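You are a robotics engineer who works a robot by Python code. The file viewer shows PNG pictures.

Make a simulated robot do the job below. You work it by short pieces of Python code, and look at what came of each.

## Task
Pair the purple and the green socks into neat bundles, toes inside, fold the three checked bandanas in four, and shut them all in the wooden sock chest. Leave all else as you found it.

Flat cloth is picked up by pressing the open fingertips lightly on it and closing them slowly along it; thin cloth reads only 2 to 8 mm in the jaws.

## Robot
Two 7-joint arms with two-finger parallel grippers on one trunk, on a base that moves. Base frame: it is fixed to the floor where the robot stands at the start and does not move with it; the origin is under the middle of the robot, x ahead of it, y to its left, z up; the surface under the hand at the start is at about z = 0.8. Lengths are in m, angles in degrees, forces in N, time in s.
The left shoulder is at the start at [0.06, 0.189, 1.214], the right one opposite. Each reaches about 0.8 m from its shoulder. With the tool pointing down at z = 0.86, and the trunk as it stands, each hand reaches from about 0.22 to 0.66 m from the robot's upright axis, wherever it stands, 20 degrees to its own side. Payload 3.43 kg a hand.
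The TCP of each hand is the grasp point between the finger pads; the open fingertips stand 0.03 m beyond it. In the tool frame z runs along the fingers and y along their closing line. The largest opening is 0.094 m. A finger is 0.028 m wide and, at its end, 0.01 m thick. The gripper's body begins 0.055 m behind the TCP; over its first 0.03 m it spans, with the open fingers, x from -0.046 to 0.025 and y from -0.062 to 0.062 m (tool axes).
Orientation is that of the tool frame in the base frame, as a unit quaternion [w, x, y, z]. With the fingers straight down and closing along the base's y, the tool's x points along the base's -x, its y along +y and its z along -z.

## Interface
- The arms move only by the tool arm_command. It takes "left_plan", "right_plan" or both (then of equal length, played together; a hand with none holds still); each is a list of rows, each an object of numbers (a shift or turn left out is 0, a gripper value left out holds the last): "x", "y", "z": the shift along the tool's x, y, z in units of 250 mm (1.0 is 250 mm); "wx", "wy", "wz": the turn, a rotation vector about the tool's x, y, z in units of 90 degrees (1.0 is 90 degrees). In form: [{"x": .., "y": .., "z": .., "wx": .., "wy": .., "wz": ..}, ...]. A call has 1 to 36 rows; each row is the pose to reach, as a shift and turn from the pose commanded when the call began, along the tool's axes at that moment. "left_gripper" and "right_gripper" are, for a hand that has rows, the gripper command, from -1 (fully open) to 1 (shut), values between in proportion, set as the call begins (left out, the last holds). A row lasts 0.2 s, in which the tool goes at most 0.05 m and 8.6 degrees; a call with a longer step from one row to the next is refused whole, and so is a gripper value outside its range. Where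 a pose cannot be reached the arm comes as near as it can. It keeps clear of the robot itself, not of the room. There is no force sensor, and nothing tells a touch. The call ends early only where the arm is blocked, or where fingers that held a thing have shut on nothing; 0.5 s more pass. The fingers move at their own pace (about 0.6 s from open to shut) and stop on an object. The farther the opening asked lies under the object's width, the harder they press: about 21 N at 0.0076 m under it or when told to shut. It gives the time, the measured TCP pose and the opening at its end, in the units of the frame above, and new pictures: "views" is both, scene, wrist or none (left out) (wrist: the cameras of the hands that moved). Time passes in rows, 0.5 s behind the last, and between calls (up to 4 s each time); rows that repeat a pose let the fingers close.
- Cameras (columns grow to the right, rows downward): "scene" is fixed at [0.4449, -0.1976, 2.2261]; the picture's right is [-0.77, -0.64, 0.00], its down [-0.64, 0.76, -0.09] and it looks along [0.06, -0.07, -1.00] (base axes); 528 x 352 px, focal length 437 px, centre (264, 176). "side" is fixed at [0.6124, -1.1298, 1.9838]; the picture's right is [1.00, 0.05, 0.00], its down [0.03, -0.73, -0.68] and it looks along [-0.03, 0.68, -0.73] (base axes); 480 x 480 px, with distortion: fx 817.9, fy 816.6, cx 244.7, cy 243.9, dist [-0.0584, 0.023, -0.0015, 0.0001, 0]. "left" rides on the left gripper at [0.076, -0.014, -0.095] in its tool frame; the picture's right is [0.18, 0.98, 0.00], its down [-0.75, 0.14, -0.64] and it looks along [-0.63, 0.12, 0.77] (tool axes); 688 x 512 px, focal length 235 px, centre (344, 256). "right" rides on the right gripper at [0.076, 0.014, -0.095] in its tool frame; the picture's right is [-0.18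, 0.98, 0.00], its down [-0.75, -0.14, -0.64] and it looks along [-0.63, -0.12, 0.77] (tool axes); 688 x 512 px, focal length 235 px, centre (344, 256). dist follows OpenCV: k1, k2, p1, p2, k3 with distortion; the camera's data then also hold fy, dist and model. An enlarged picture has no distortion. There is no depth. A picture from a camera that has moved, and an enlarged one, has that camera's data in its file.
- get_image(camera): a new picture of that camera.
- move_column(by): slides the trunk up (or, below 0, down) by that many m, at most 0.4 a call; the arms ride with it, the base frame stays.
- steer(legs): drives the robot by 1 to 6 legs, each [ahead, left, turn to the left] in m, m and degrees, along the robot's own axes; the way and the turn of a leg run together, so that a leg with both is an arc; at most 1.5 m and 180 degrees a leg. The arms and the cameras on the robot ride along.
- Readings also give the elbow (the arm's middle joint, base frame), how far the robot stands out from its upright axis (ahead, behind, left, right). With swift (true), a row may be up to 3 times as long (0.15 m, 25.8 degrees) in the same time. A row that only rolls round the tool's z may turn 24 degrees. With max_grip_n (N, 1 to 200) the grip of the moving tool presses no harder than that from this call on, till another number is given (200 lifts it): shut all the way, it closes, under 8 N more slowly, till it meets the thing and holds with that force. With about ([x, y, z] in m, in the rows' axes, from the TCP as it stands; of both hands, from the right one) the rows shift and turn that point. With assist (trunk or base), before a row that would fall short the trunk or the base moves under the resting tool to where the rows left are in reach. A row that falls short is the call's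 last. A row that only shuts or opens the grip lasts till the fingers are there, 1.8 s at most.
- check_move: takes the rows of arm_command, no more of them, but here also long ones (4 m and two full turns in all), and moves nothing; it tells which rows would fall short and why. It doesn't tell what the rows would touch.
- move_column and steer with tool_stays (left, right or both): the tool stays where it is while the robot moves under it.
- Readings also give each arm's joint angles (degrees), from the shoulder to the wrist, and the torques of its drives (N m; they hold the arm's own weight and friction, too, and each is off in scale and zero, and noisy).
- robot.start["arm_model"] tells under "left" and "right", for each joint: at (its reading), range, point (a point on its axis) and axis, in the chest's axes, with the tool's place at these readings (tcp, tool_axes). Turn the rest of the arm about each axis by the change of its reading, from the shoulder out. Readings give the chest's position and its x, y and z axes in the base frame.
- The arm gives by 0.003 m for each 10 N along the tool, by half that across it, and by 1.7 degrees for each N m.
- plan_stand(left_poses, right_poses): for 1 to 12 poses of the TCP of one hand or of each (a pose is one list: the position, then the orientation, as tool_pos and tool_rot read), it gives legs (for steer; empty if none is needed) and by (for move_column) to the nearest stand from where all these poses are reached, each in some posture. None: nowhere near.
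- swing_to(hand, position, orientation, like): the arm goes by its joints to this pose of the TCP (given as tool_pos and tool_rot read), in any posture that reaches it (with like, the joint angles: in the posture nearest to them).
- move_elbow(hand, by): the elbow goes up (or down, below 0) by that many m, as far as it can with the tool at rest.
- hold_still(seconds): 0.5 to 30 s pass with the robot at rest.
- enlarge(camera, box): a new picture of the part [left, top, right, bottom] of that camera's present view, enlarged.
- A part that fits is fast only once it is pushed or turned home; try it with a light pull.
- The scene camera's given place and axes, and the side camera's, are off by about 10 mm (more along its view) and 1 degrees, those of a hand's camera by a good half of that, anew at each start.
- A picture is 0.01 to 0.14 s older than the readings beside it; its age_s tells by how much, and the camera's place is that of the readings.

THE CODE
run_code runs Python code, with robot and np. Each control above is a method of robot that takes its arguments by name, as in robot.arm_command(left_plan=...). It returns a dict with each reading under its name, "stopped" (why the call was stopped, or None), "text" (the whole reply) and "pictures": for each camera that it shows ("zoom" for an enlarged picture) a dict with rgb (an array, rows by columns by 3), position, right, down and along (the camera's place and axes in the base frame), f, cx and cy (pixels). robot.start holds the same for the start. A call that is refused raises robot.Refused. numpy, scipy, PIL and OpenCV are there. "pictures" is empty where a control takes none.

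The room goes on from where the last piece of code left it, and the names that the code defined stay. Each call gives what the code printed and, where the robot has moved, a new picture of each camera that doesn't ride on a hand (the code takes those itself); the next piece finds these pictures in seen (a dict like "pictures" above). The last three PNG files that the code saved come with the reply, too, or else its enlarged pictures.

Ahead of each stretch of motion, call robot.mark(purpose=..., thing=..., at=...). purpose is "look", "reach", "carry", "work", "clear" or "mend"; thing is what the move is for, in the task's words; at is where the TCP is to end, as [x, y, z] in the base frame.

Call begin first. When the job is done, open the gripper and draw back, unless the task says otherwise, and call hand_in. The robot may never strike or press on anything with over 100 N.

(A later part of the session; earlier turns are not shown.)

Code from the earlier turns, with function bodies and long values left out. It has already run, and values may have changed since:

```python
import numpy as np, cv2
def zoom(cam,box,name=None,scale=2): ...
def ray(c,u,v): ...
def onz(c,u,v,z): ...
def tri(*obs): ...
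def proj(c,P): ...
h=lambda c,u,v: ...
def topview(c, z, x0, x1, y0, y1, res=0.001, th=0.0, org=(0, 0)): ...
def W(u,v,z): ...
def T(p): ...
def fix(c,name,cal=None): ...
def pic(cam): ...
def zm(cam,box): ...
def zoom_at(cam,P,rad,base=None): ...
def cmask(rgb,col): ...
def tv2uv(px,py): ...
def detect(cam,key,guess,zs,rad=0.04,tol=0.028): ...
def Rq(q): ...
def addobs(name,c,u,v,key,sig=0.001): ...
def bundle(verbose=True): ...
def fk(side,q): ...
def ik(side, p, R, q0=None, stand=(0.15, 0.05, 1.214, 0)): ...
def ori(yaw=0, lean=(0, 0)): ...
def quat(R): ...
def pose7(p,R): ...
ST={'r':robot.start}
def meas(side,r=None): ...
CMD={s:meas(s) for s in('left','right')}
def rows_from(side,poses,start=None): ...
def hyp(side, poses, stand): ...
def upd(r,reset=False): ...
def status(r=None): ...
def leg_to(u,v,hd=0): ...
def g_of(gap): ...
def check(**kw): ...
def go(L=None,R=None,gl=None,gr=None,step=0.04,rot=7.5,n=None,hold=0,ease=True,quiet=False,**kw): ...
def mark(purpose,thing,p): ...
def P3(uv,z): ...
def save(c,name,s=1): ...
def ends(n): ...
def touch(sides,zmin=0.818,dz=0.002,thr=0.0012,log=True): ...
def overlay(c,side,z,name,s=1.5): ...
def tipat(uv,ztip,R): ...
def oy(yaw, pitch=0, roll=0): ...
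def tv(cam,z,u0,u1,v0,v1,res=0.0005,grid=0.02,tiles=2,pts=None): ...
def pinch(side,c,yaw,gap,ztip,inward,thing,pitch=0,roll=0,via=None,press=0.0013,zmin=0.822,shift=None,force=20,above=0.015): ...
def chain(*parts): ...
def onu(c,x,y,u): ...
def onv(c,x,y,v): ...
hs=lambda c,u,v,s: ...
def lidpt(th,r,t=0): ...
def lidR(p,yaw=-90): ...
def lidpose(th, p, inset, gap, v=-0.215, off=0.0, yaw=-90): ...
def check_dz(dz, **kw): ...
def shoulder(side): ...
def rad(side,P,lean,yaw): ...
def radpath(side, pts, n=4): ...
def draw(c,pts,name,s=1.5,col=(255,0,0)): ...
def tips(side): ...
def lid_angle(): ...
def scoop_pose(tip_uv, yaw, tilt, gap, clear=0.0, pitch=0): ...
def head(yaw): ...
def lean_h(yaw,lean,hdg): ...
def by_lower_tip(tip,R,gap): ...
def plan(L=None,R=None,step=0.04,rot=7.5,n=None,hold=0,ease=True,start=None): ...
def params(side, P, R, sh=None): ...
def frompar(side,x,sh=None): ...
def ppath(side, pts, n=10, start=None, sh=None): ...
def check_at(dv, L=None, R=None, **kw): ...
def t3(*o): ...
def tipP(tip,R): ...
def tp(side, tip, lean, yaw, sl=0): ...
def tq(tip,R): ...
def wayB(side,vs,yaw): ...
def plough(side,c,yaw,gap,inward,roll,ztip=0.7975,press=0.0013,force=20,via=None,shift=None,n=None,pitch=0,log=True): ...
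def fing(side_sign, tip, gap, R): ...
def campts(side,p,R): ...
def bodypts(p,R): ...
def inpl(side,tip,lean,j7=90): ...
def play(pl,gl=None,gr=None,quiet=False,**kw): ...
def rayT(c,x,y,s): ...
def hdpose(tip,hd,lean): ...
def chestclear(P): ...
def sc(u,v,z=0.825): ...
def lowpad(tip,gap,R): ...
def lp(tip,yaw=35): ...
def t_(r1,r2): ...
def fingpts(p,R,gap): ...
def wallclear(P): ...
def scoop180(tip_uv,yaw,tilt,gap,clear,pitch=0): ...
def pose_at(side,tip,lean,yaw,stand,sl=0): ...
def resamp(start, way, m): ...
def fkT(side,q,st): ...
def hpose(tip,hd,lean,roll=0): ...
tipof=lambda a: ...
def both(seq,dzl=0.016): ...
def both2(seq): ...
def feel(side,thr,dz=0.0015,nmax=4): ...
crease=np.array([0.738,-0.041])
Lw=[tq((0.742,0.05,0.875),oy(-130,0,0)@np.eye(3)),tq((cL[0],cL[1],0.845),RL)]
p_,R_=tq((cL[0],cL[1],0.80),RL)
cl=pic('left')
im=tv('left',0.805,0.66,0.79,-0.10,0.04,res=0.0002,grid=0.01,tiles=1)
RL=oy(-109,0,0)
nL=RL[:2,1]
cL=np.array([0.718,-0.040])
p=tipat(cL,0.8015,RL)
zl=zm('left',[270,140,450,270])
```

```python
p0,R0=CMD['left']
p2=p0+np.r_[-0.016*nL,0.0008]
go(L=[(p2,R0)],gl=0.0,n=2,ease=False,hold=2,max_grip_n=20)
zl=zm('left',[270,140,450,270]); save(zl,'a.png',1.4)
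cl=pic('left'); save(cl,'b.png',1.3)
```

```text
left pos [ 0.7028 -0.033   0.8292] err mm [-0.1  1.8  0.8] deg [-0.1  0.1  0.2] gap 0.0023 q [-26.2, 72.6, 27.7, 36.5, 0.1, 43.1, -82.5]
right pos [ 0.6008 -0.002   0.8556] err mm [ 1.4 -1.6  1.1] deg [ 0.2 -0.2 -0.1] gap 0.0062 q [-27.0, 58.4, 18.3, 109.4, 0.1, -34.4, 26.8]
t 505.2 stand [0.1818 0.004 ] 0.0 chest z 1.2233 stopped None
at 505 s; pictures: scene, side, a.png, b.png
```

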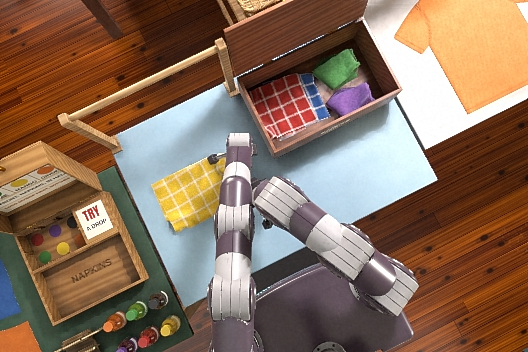

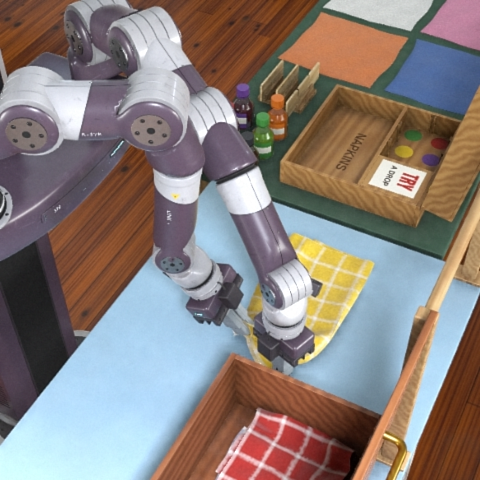

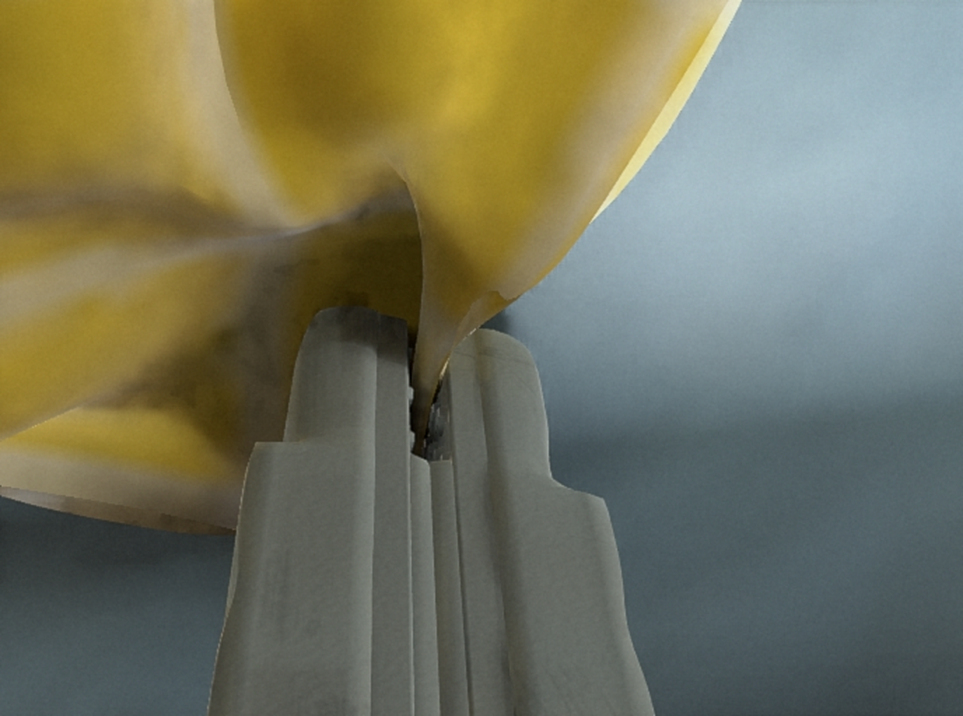

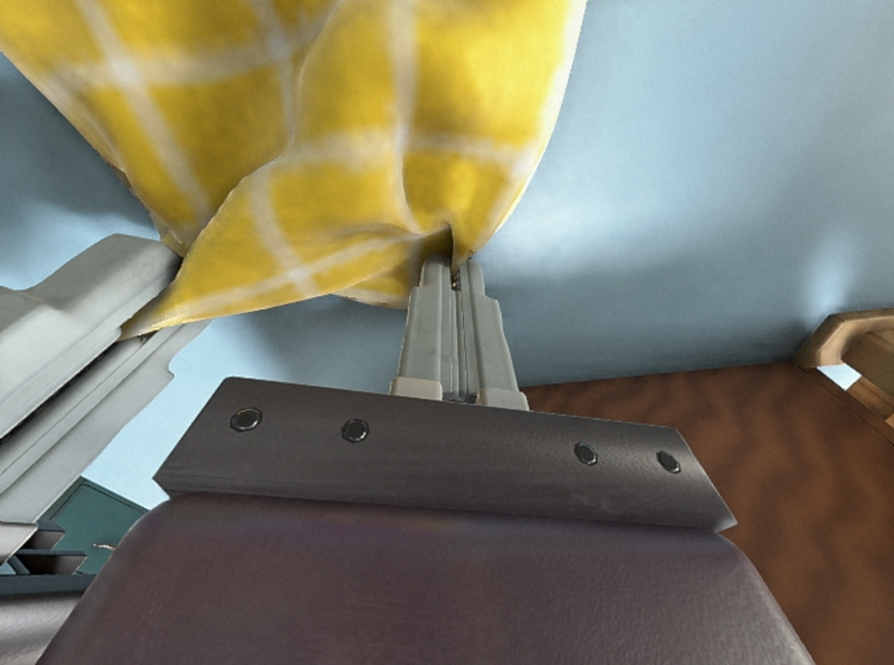

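```python
Lw=ppath('left',[tp('left',(0.712,-0.005,0.895),6,-90),tp('left',(0.71,0.075,1.015),18,-55),tp('left',(0.712,0.10,1.155),32,-28),tp('left',(0.745,0.067,1.295),42,-15)])
Rw=ppath('right',[tp('right',(0.597,0.002,0.895),30,15),tp('right',(0.61,0.002,1.0),30,45),tp('right',(0.668,-0.02,1.13),35,75),tp('right',(0.745,-0.066,1.268),42,97)])
t=check(L=Lw,R=Rw); assert 'short' not in t
print([np.linalg.norm(tipof(a)-tipof(b)).round(3) for a,b in zip(Lw[::3],Rw[::3])])
print(min(chestclear(np.r_[bodypts(*w),campts('left',*w)]) for w in Lw),min(chestclear(np.r_[bodypts(*w),campts('right',*w)]) for w in Rw))
mark('carry','yellow bandana',Rw[-1][0])
go(L=Lw,R=Rw,hold=1)
cd=pic('side');q=proj(cd,W(0.745,0.0,1.11))
zs=zm('side',[q[0]-125,q[1]-125,q[0]+125,q[1]+125]); save(zs,'b.png',2)
cr=pic('right'); save(cr,'a.png',1.3)
cl=pic('left'); save(cl,'c.png',1.3)
```

```text
19 rows: every row is in reach
[np.float64(0.105), np.float64(0.109), np.float64(0.113), np.float64(0.115), np.float64(0.115), np.float64(0.118), np.float64(0.123), np.float64(0.125), np.float64(0.125), np.float64(0.128), np.float64(0.131), np.float64(0.133), np.float64(0.135), np.float64(0.136)]
0.022969217326106073 0.057209645643873513
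left pos [0.7264 0.0719 1.3159] err mm [ 0.8 -0.1 -1.4] deg [-0.3  0.  -0.1] gap 0.0023 q [-14.0, -5.2, 33.2, 77.8, 0.8, 32.2, -1.3]
right pos [ 0.7251 -0.0708  1.2919] err mm [-0.3 -0.3  1.6] deg [0.4 0.  0.2] gap 0.0032 q [-13.0, 14.6, -5.7, 107.0, 1.6, 21.9, -85.7]
t 509.8 stand [0.1818 0.004 ] 0.0 chest z 1.2271 stopped None
at 511 s; pictures: scene, side, b.png, a.png, c.png
```

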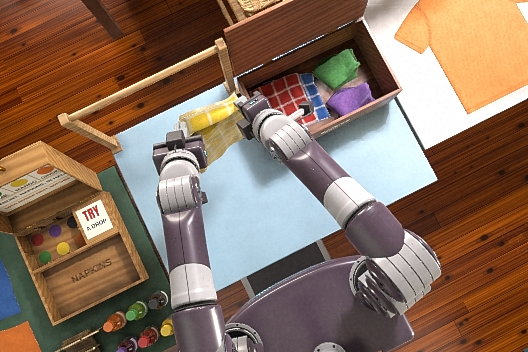

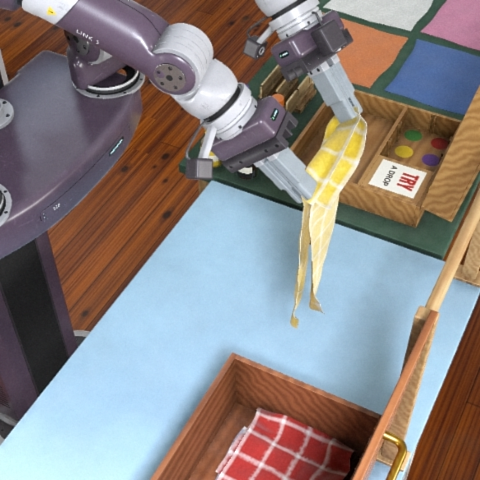

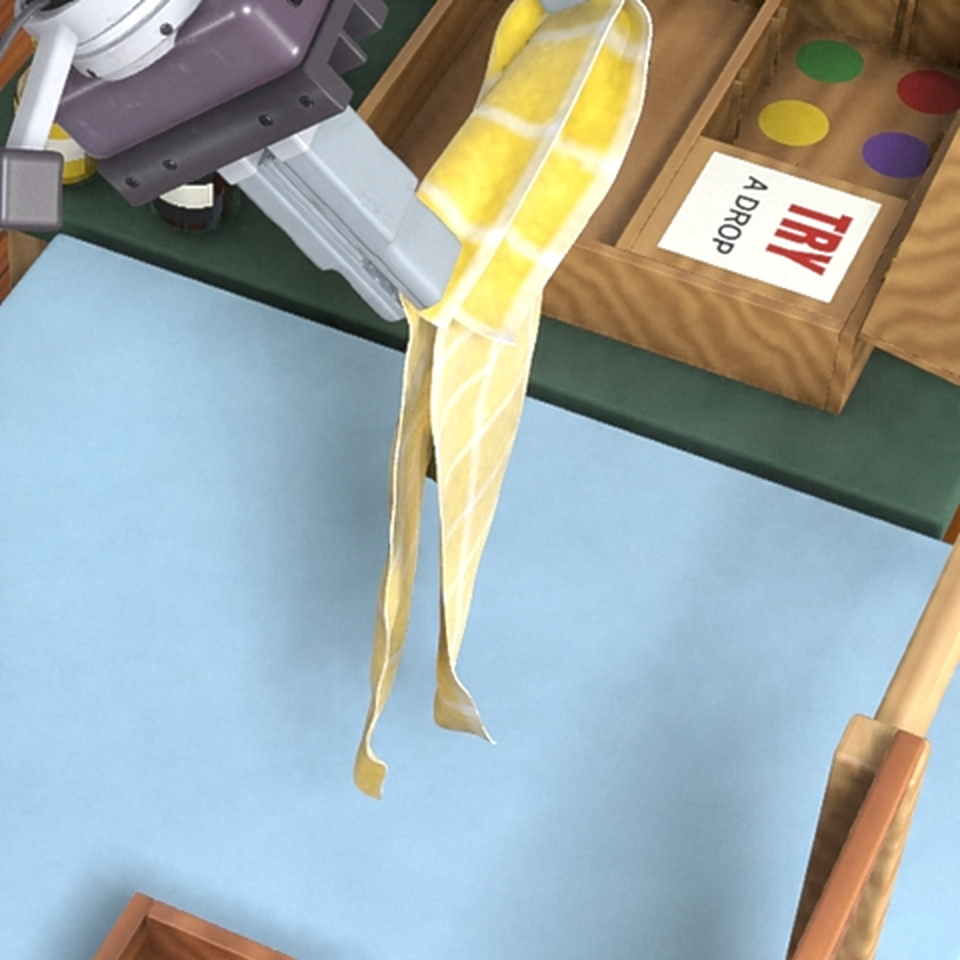

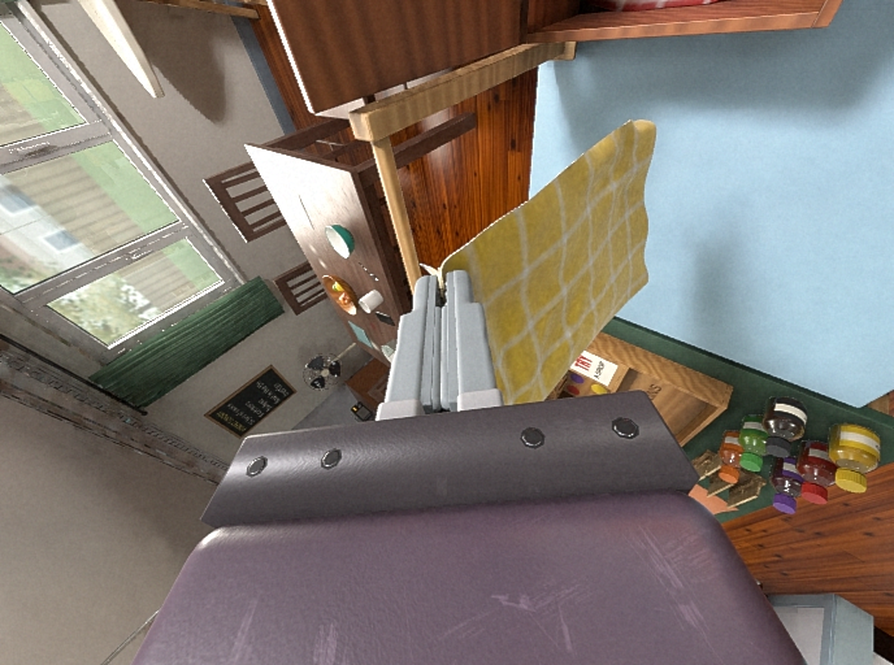

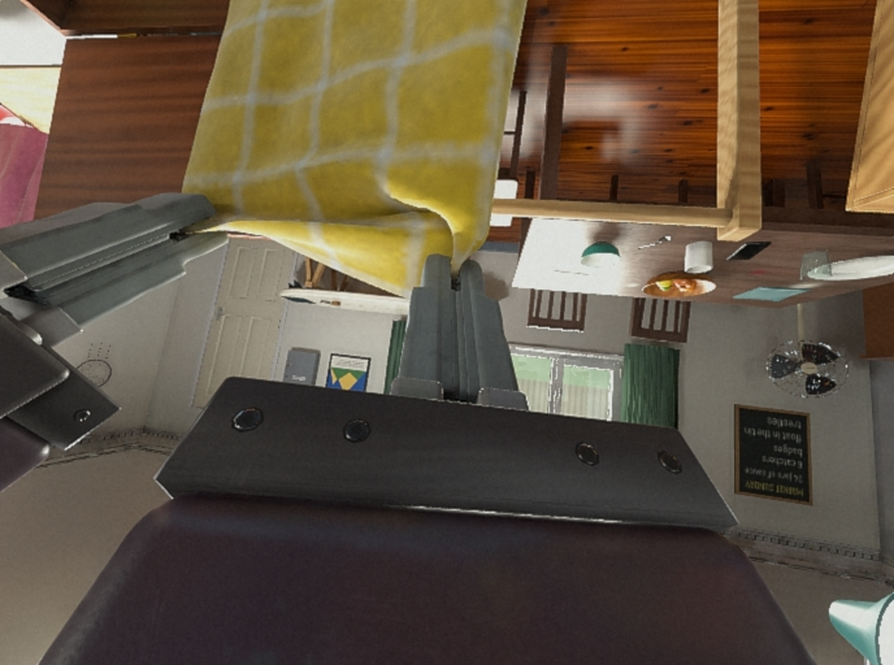

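```python
z2=zm('side',[285,175,335,225]); save(z2,'a.png',2)
zr=zm('right',[300,175,390,250]); save(zr,'b.png',1.4)
zl=zm('left',[110,120,260,220]); save(np.clip((zl['rgb']/255.)**0.7*255,0,255).astype(np.uint8),'c.png',1.5)
print('corner near layer',t3(hs(zs,380,797,2),hs(cr,645,122,1.3)))
```

```text
corner near layer (array([ 0.7426, -0.0654,  0.9906]), array([4., 4.]))
at 511 s; pictures: a.png, b.png, c.png
```

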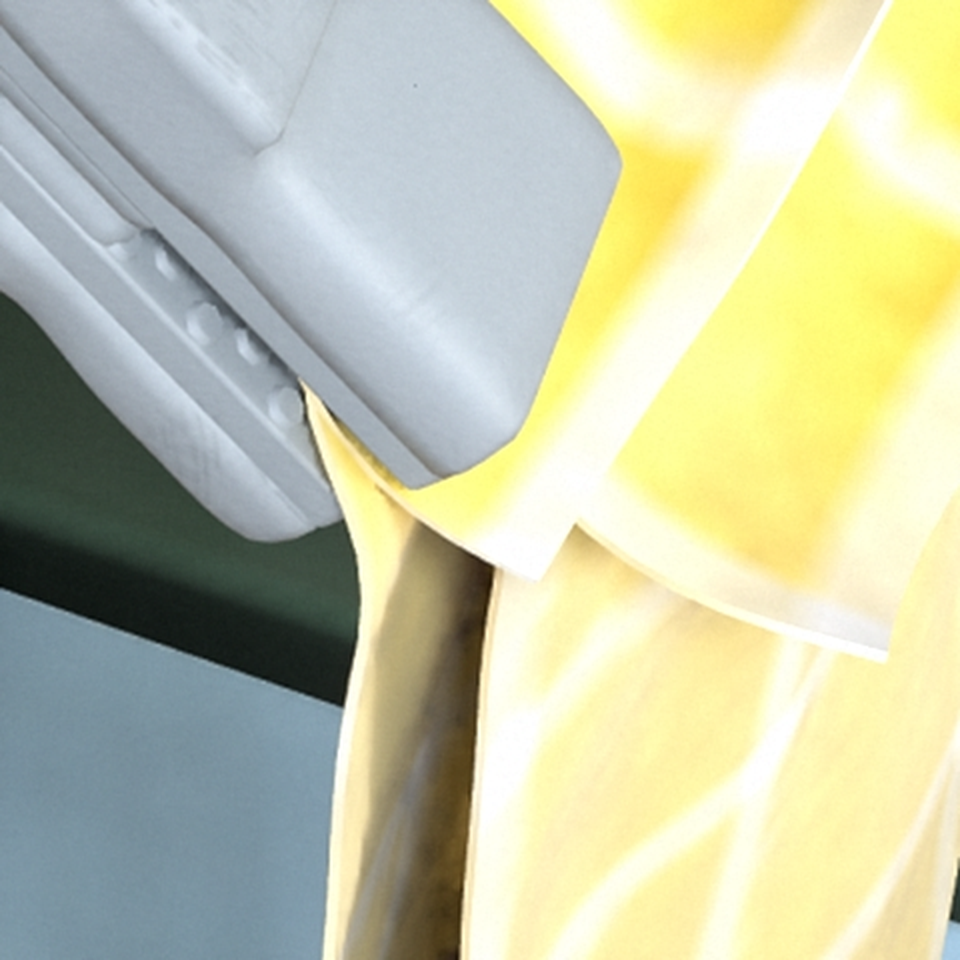

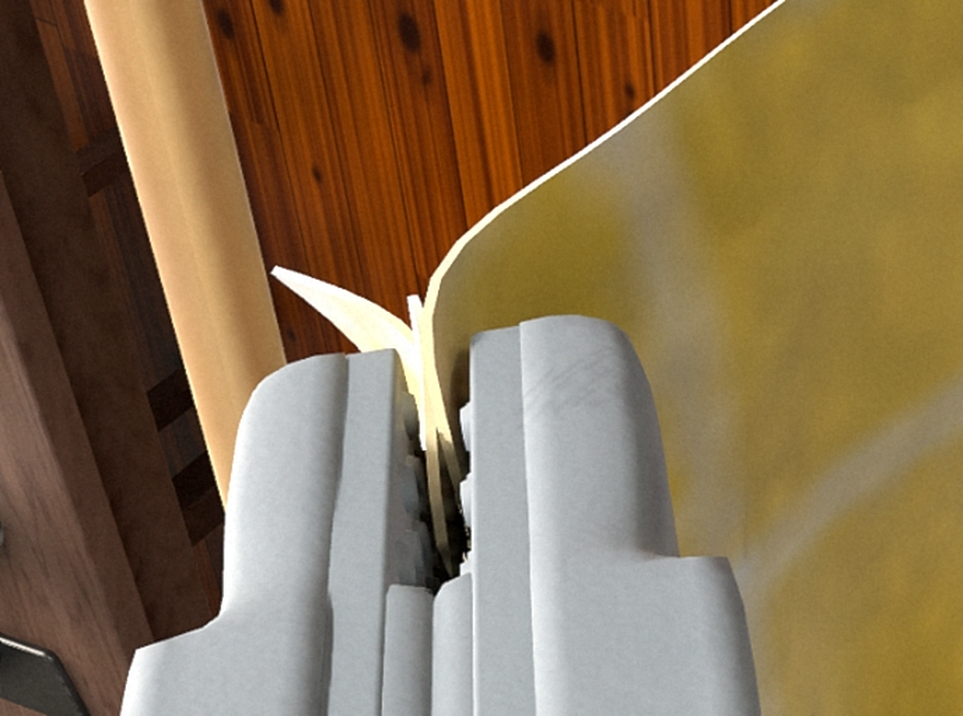

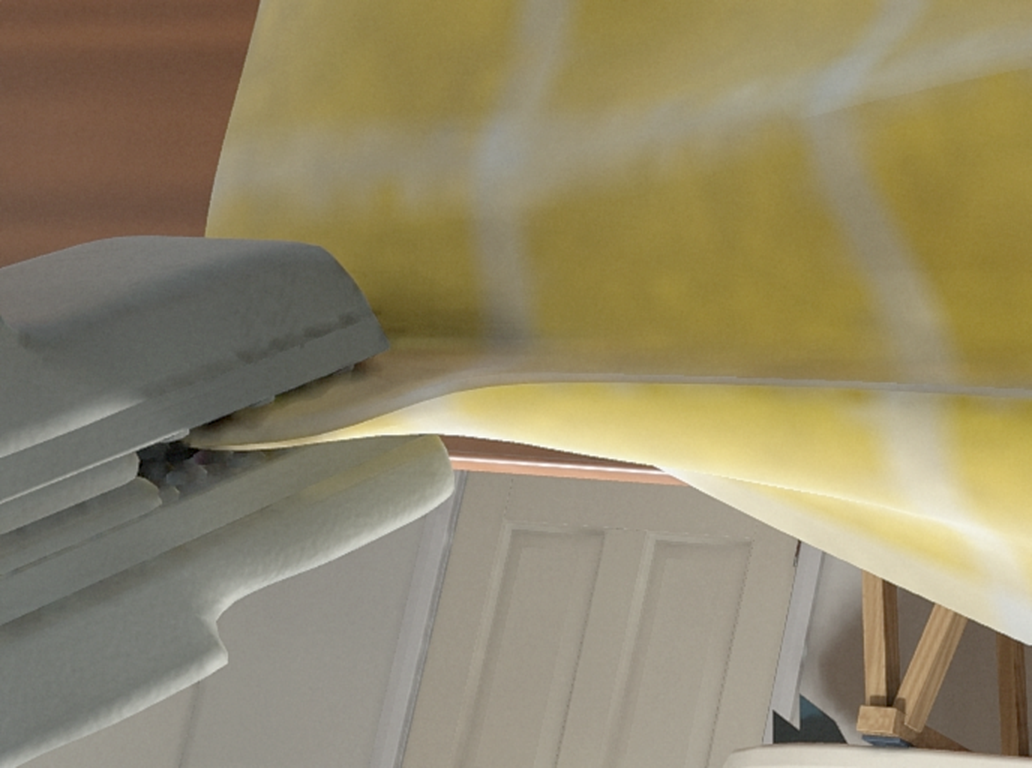

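```python
robot.mark(purpose='carry',thing='yellow bandana',at=[float(x) for x in W(0.725,-0.25,1.292)])
r=robot.steer(legs=[[0.0,-0.18,0.0]]); upd(r,True); print(r['stopped']); status()
cs=pic('scene')
cr=pic('right'); save(cr,'a.png',1.3)
cl=pic('left'); save(cl,'c.png',1.3)
```

```text
None
left pos [ 0.7254 -0.1148  1.3159] err mm [0. 0. 0.] deg [0. 0. 0.] gap 0.0023 q [-14.0, -5.2, 33.2, 77.8, 0.7, 32.2, -1.2]
right pos [ 0.7237 -0.2571  1.2919] err mm [0. 0. 0.] deg [0. 0. 0.] gap 0.0032 q [-13.0, 14.6, -5.6, 107.0, 1.7, 21.8, -85.7]
t 513.0 stand [ 0.1805 -0.173 ] -0.5 chest z 1.2272 stopped None
at 514 s; pictures: scene, side, a.png, c.png
```

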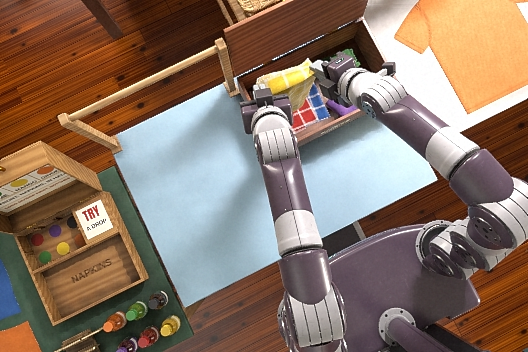

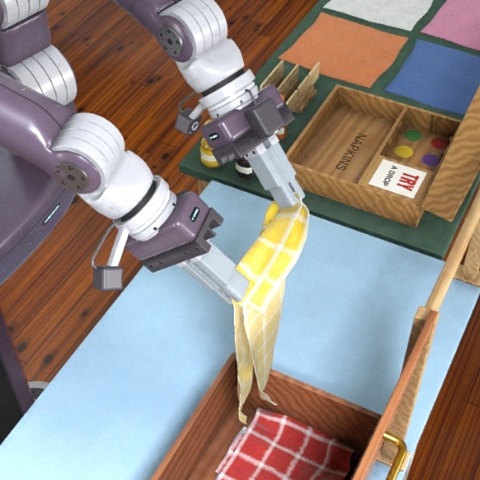

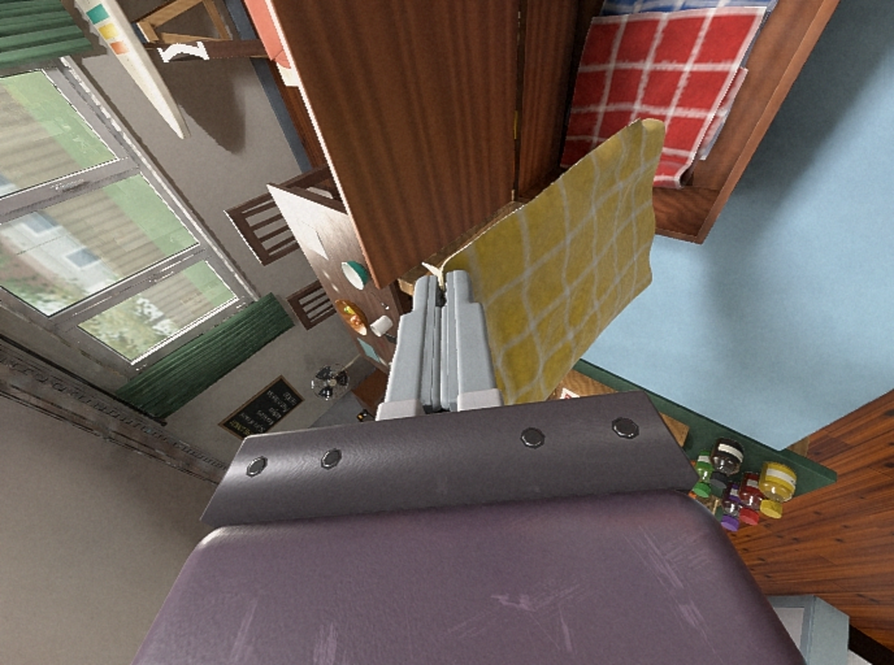

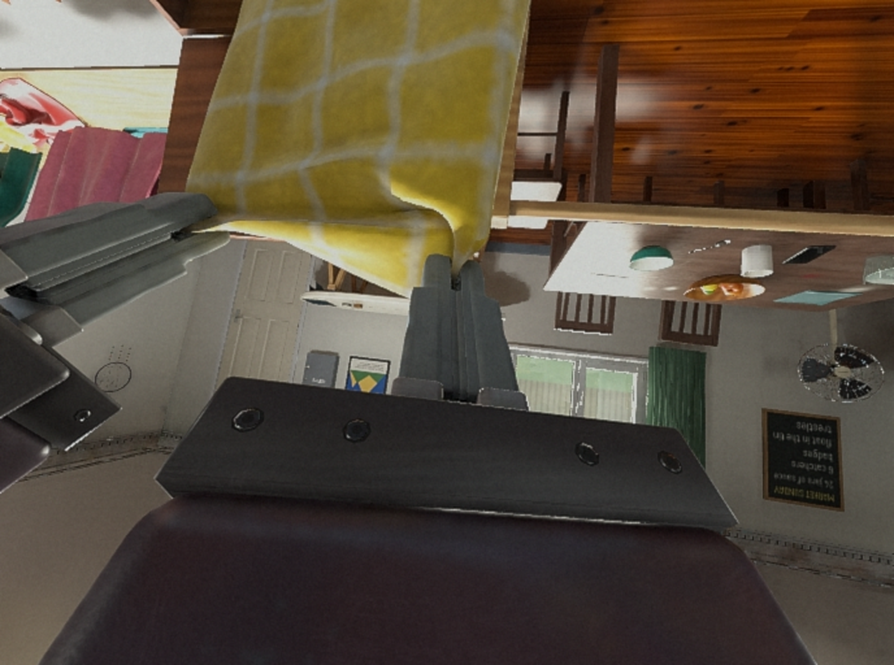

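```python
for nm,P in (('front-left top outer',(0.658,-0.117,0.935)),('back-left top inner',(0.902,-0.126,0.935))):
    print(nm,((proj(cr,W(*P))+0.5)*1.3).round(0))
print(T(onz(*hs(cr,700,243,1.3),0.935)).round(4))
zs=zm('side',[215,340,305,430]); save(zs,'a.png',2)
zr=zm('right',[440,70,580,230]); save(zr,'b.png',1.6)
zc=zm('scene',[245,50,345,140]); save(zc,'c.png',2)
```

```text
front-left top outer [703. 241.]
back-left top inner [519. 193.]
[ 0.6587 -0.1136  0.935 ]
at 515 s; pictures: a.png, b.png, c.png
```

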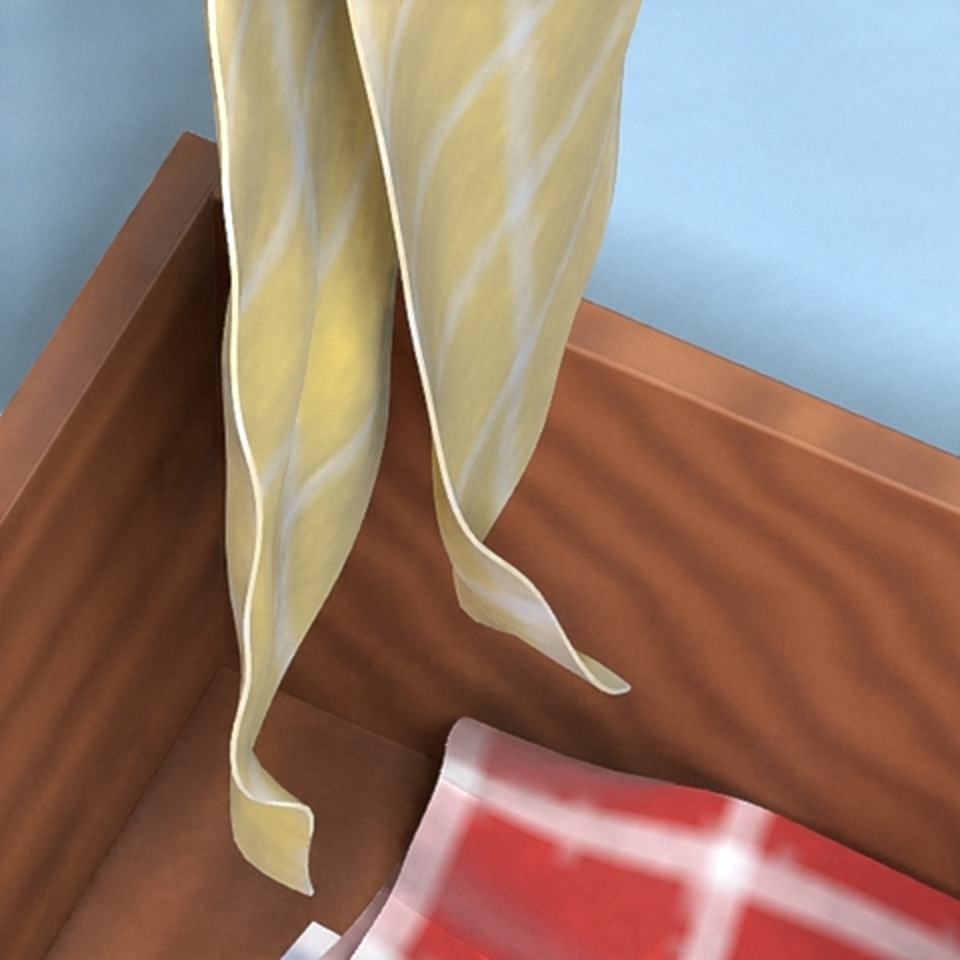

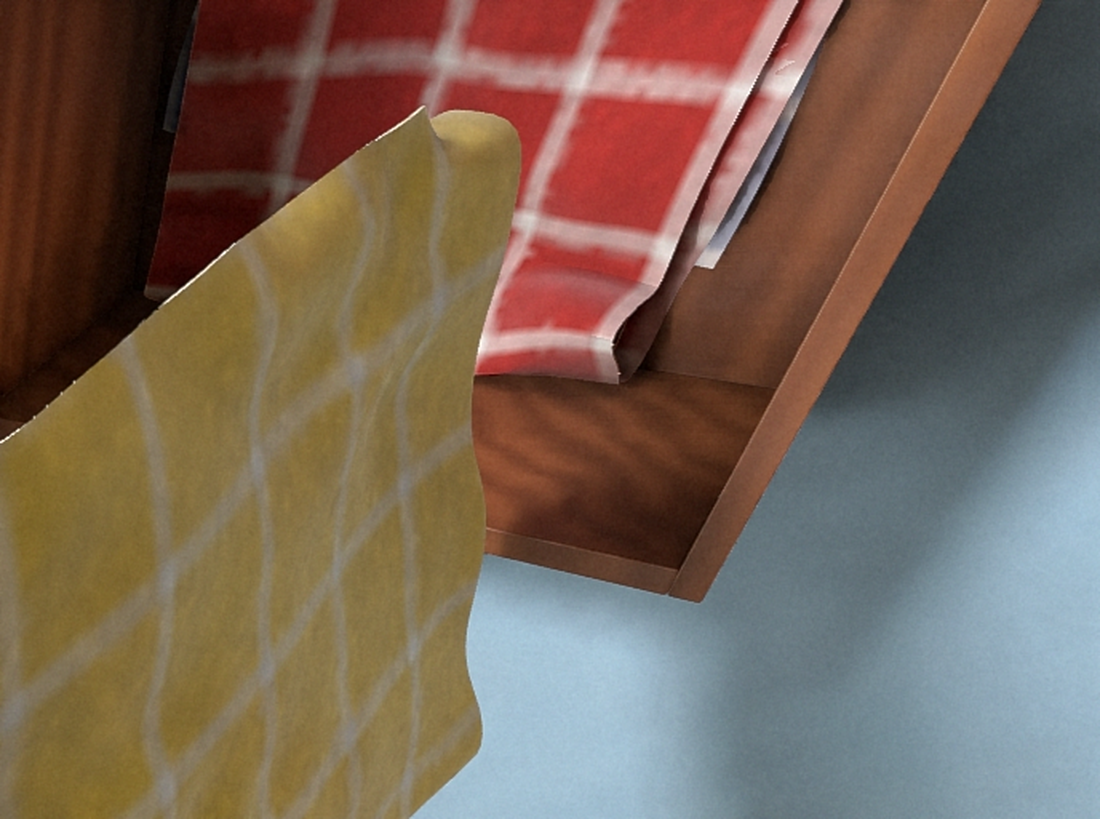

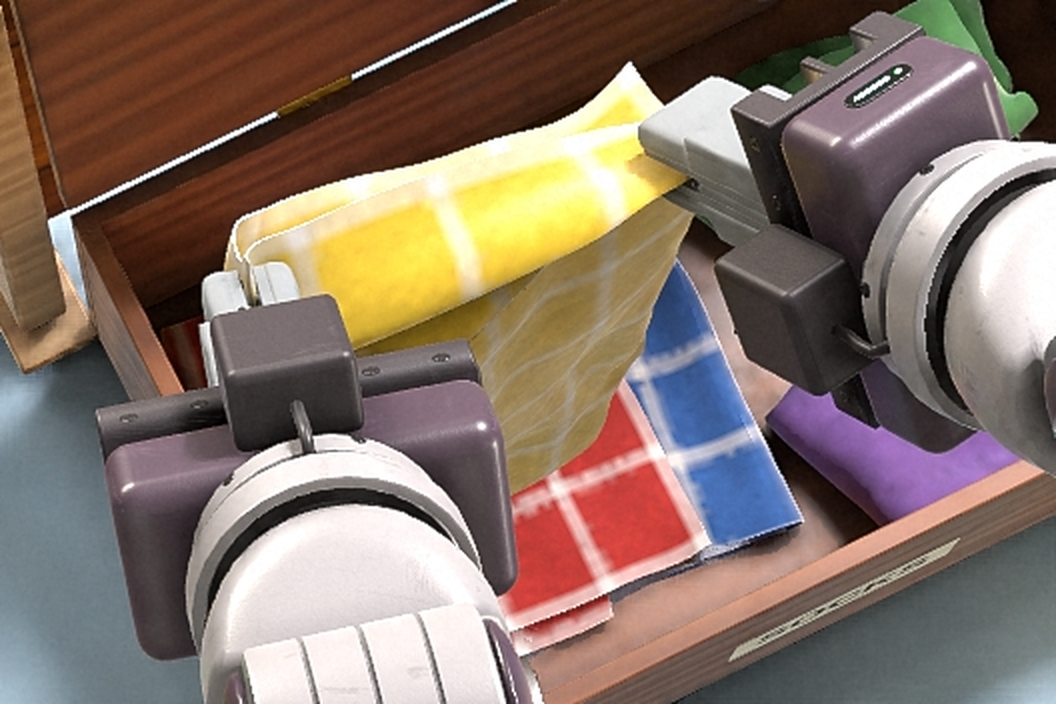

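```python
print('near corner',t3(hs(zs,310,893,2),hs(zr,515,125,1.6)))
o,d=rayT(zr,480,750,1.6)
for u in (0.72,0.735,0.75): print('crease bottom',(o+d*(u-o[0])/d[0]).round(3))
o,d=rayT(zr,470,650,1.6);print((o+d*(0.735-o[0])/d[0]).round(3))
print(tipof(meas('left')),tipof(meas('right')),shoulder('left'),shoulder('right'))
# heights of the red stack
print('red corner',t3(hs(zs,470,778,2),hs(zr,612,343,1.6)),t3(hs(zs,725,860,2),hs(zr,497,355,1.6)))
```

```text
near corner (array([ 0.7403, -0.2377,  0.9647]), array([0.6, 0.6]))
crease bottom [0.72  0.221 0.587]
crease bottom [0.735 0.367 0.393]
crease bottom [0.75  0.513 0.198]
[0.735 0.075 0.704]
[ 0.7448 -0.1199  1.2936] [ 0.7433 -0.2523  1.2696] [0.2417 0.0118 1.2278] [ 0.2388 -0.3659  1.2275]
red corner (array([ 0.7157, -0.1387,  0.8317]), array([2., 2.])) (array([ 0.7518, -0.122 ,  0.8125]), array([3.2, 3.2]))
at 515 s; pictures: none, as the robot has not moved
```

```python
o,d=rayT(zr,480,750,1.6)
for v in (-0.09,-0.105,-0.12): print('crease bottom',(o+d*(v-o[1])/d[1]).round(3))
VLc,VRc=-0.190,-0.322
def pair(seq):
    Lw=ppath('left',[tp('left',(ul,VLc,zl),ll,yl) for (ul,zl,ll,yl),_ in seq])
    Rw=ppath('right',[tp('right',(ur,VRc,zr_),lr,yr) for _,(ur,zr_,lr,yr) in seq])
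    return Lw,Rw
s1=[((0.745,1.27,40,-18),(0.735,1.25,40,95)),((0.735,1.175,30,-20),(0.712,1.152,30,93))]
s2=[((0.785,1.14,30,-22),(0.765,1.118,28,92)),((0.835,1.08,32,-24),(0.82,1.06,28,92)),((0.865,1.01,34,-26),(0.858,0.99,30,92))]
s3=[((0.84,0.965,30,-28),(0.84,0.945,28,92)),((0.79,0.915,20,-28),(0.80,0.90,24,92)),((0.755,0.875,12,-28),(0.77,0.865,20,92))]
Lw,Rw=pair(s1+s2+s3)
t=check(L=Lw,R=Rw)
def lidclear(P): return (0.9135+np.maximum(0,P[:,2]-0.936)*0.087-P[:,0]).min().round(3)
for a,b in list(zip(Lw,Rw))[9::10]:
    PA=np.r_[bodypts(*a),campts('left',*a),fingpts(*a,0.003)];PB=np.r_[bodypts(*b),campts('right',*b),fingpts(*b,0.003)]
    print(tipof(a).round(3),wallclear(PA),wallclear(PB),lidclear(PA),lidclear(PB),np.linalg.norm(PA[:,None]-PB[None],axis=2).min().round(3))
```

```text
crease bottom [ 0.688 -0.09   1.002]
crease bottom [ 0.687 -0.105  1.022]
crease bottom [ 0.685 -0.12   1.042]
17 rows: every row is in reach
[ 0.745 -0.19   1.27 ] 0.329 0.313 0.184 0.196 0.043
[ 0.735 -0.19   1.175] 0.238 0.214 0.184 0.21 0.037
[ 0.785 -0.19   1.14 ] 0.204 0.199 0.131 0.154 0.038
[ 0.835 -0.19   1.08 ] 0.146 0.148 0.076 0.094 0.042
[ 0.865 -0.19   1.01 ] 0.08 0.069 0.041 0.05 0.049
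[ 0.84  -0.19   0.965] 0.053 0.053 0.061 0.064 0.054
[ 0.79  -0.19   0.915] 0.037 0.045 0.091 0.096 0.053
[ 0.755 -0.19   0.875] 0.019 0.015 0.109 0.116 0.046
at 515 s; pictures: scene, side
```

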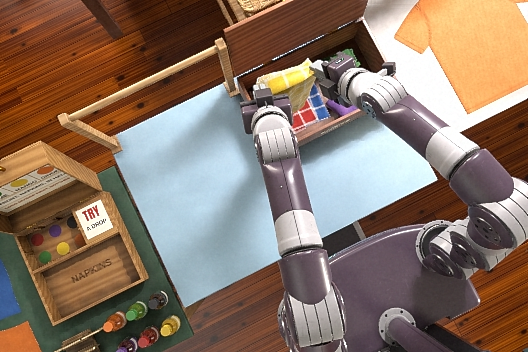

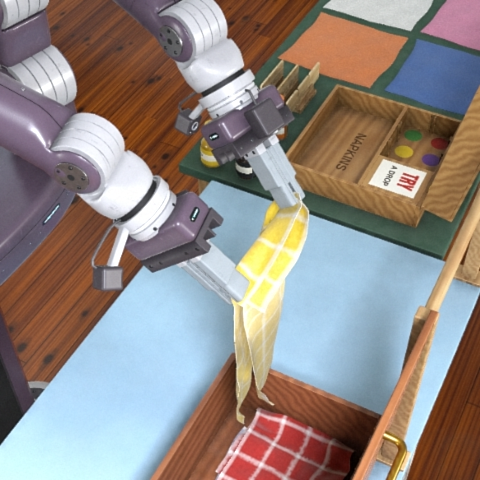

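```python
VLc,VRc=-0.192,-0.325
s1=[((0.748,1.262,40,-18),(0.735,1.25,40,95)),((0.745,1.163,33,-20),(0.715,1.153,33,93))]
Lw,Rw=pair(s1)
t=check(L=Lw,R=Rw,step=0.03); assert 'short' not in t
mark('carry','yellow bandana',Rw[-1][0])
go(L=Lw,R=Rw,step=0.028,hold=1)
cr=pic('right'); save(cr,'a.png',1.5)
zs=zm('side',[190,350,320,480]); save(zs,'b.png',2)
zc=zm('scene',[245,60,345,160]); save(zc,'c.png',2)
```

```text
7 rows: every row is in reach
left pos [ 0.7298 -0.1862  1.1884] err mm [-0.  -0.4  0.2] deg [-0.3  0.1 -0.2] gap 0.0023 q [-21.6, 8.7, 37.4, 74.7, 0.8, 26.1, 1.4]
right pos [ 0.6987 -0.3244  1.1784] err mm [0.  2.  0.2] deg [ 0.1 -0.1  0.3] gap 0.0032 q [-5.6, 16.8, 2.6, 115.4, 0.0, 12.1, -88.1]
t 516.9 stand [ 0.1806 -0.173 ] -0.5 chest z 1.2271 stopped None
at 517 s; pictures: scene, side, a.png, b.png, c.png
```

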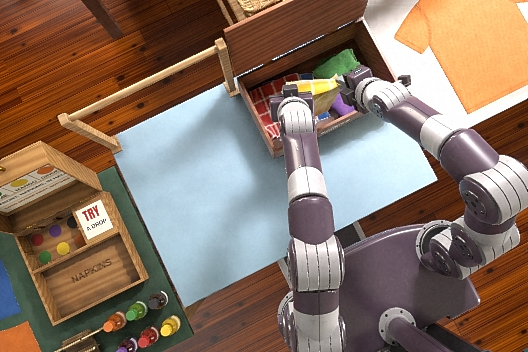

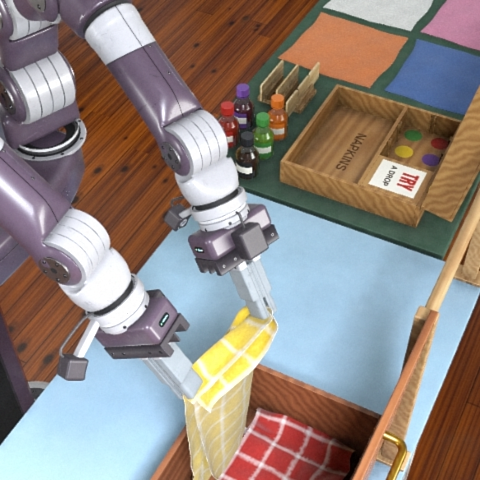

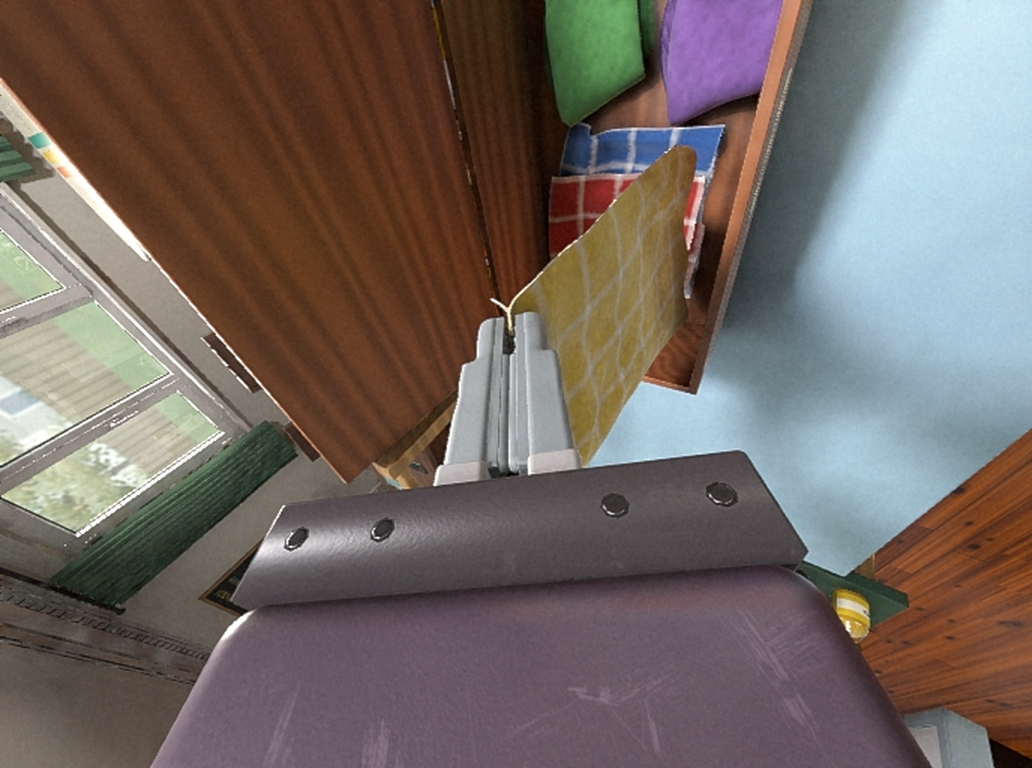

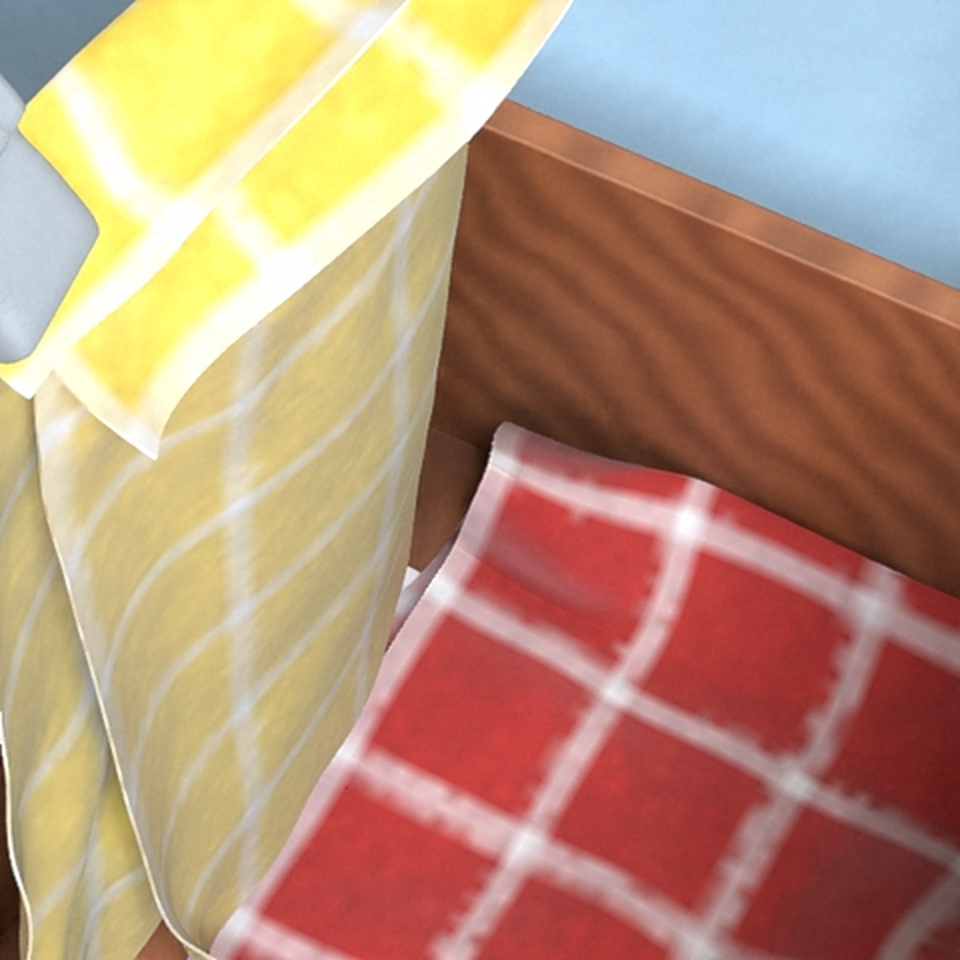

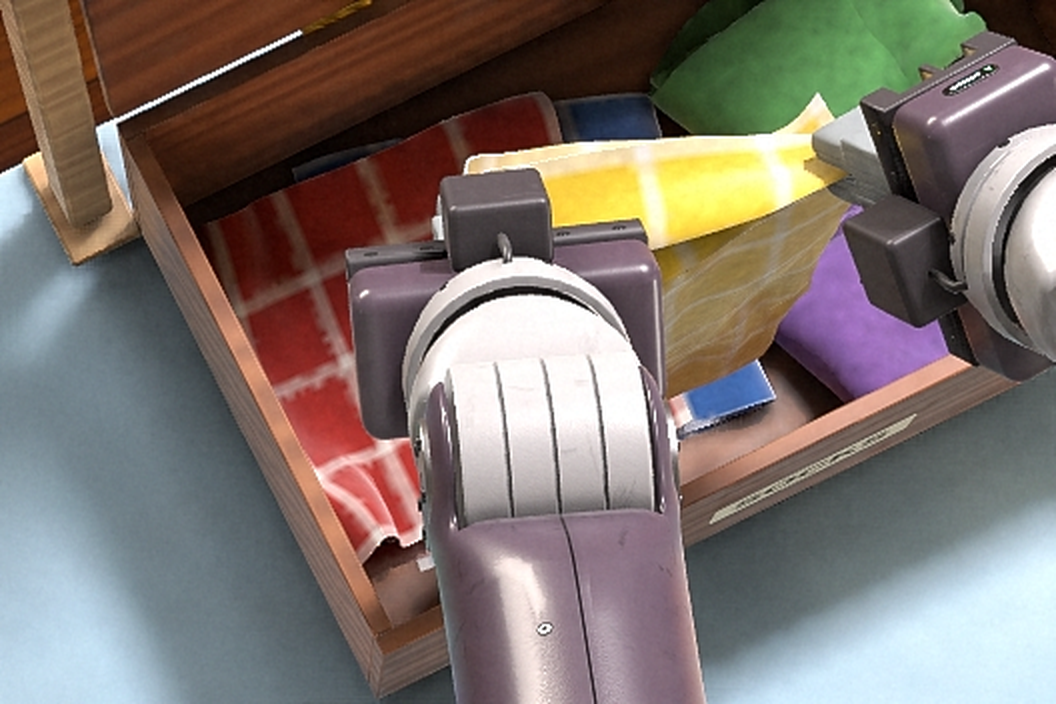

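```python
print(T(onz(*hs(cr,693,150,1.5),0.85)).round(3),T(onz(*hs(cr,688,315,1.5),0.855)).round(3))
s2=[((0.742,1.143,32,-20),(0.706,1.134,32,93)),((0.77,1.124,31,-21),(0.738,1.116,30,93)),((0.812,1.088,31,-22),(0.787,1.08,29,92)),((0.852,1.044,33,-24),(0.835,1.035,29,92)),((0.868,1.0,34,-26),(0.858,0.99,30,92))]
Lw,Rw=pair(s2)
t=check(L=Lw,R=Rw,step=0.03); assert 'short' not in t
mark('work','yellow bandana',Rw[-1][0])
go(L=Lw,R=Rw,step=0.027)
cr=pic('right'); save(cr,'a.png',1.5)
zs=zm('side',[200,340,350,480]); save(zs,'b.png',2)
zc=zm('scene',[245,60,345,160]); save(zc,'c.png',2)
```

```text
[ 0.715 -0.327  0.85 ] [ 0.691 -0.161  0.855]
10 rows: every row is in reach
left pos [ 0.8523 -0.1871  1.026 ] err mm [ 0.3 -0.3  1.1] deg [-0.4 -0.1  0.3] gap 0.0025 q [-17.7, 49.4, 29.9, 46.0, 0.4, 20.2, -7.8]
right pos [ 0.843  -0.3243  1.0167] err mm [-0.1  1.6  0.7] deg [-0.1  0.3  0. ] gap 0.0031 q [-4.5, 56.9, 2.1, 76.8, -1.4, 14.4, -86.8]
t 519.9 stand [ 0.1806 -0.173 ] -0.5 chest z 1.2271 stopped None
at 520 s; pictures: scene, side, a.png, b.png, c.png
```

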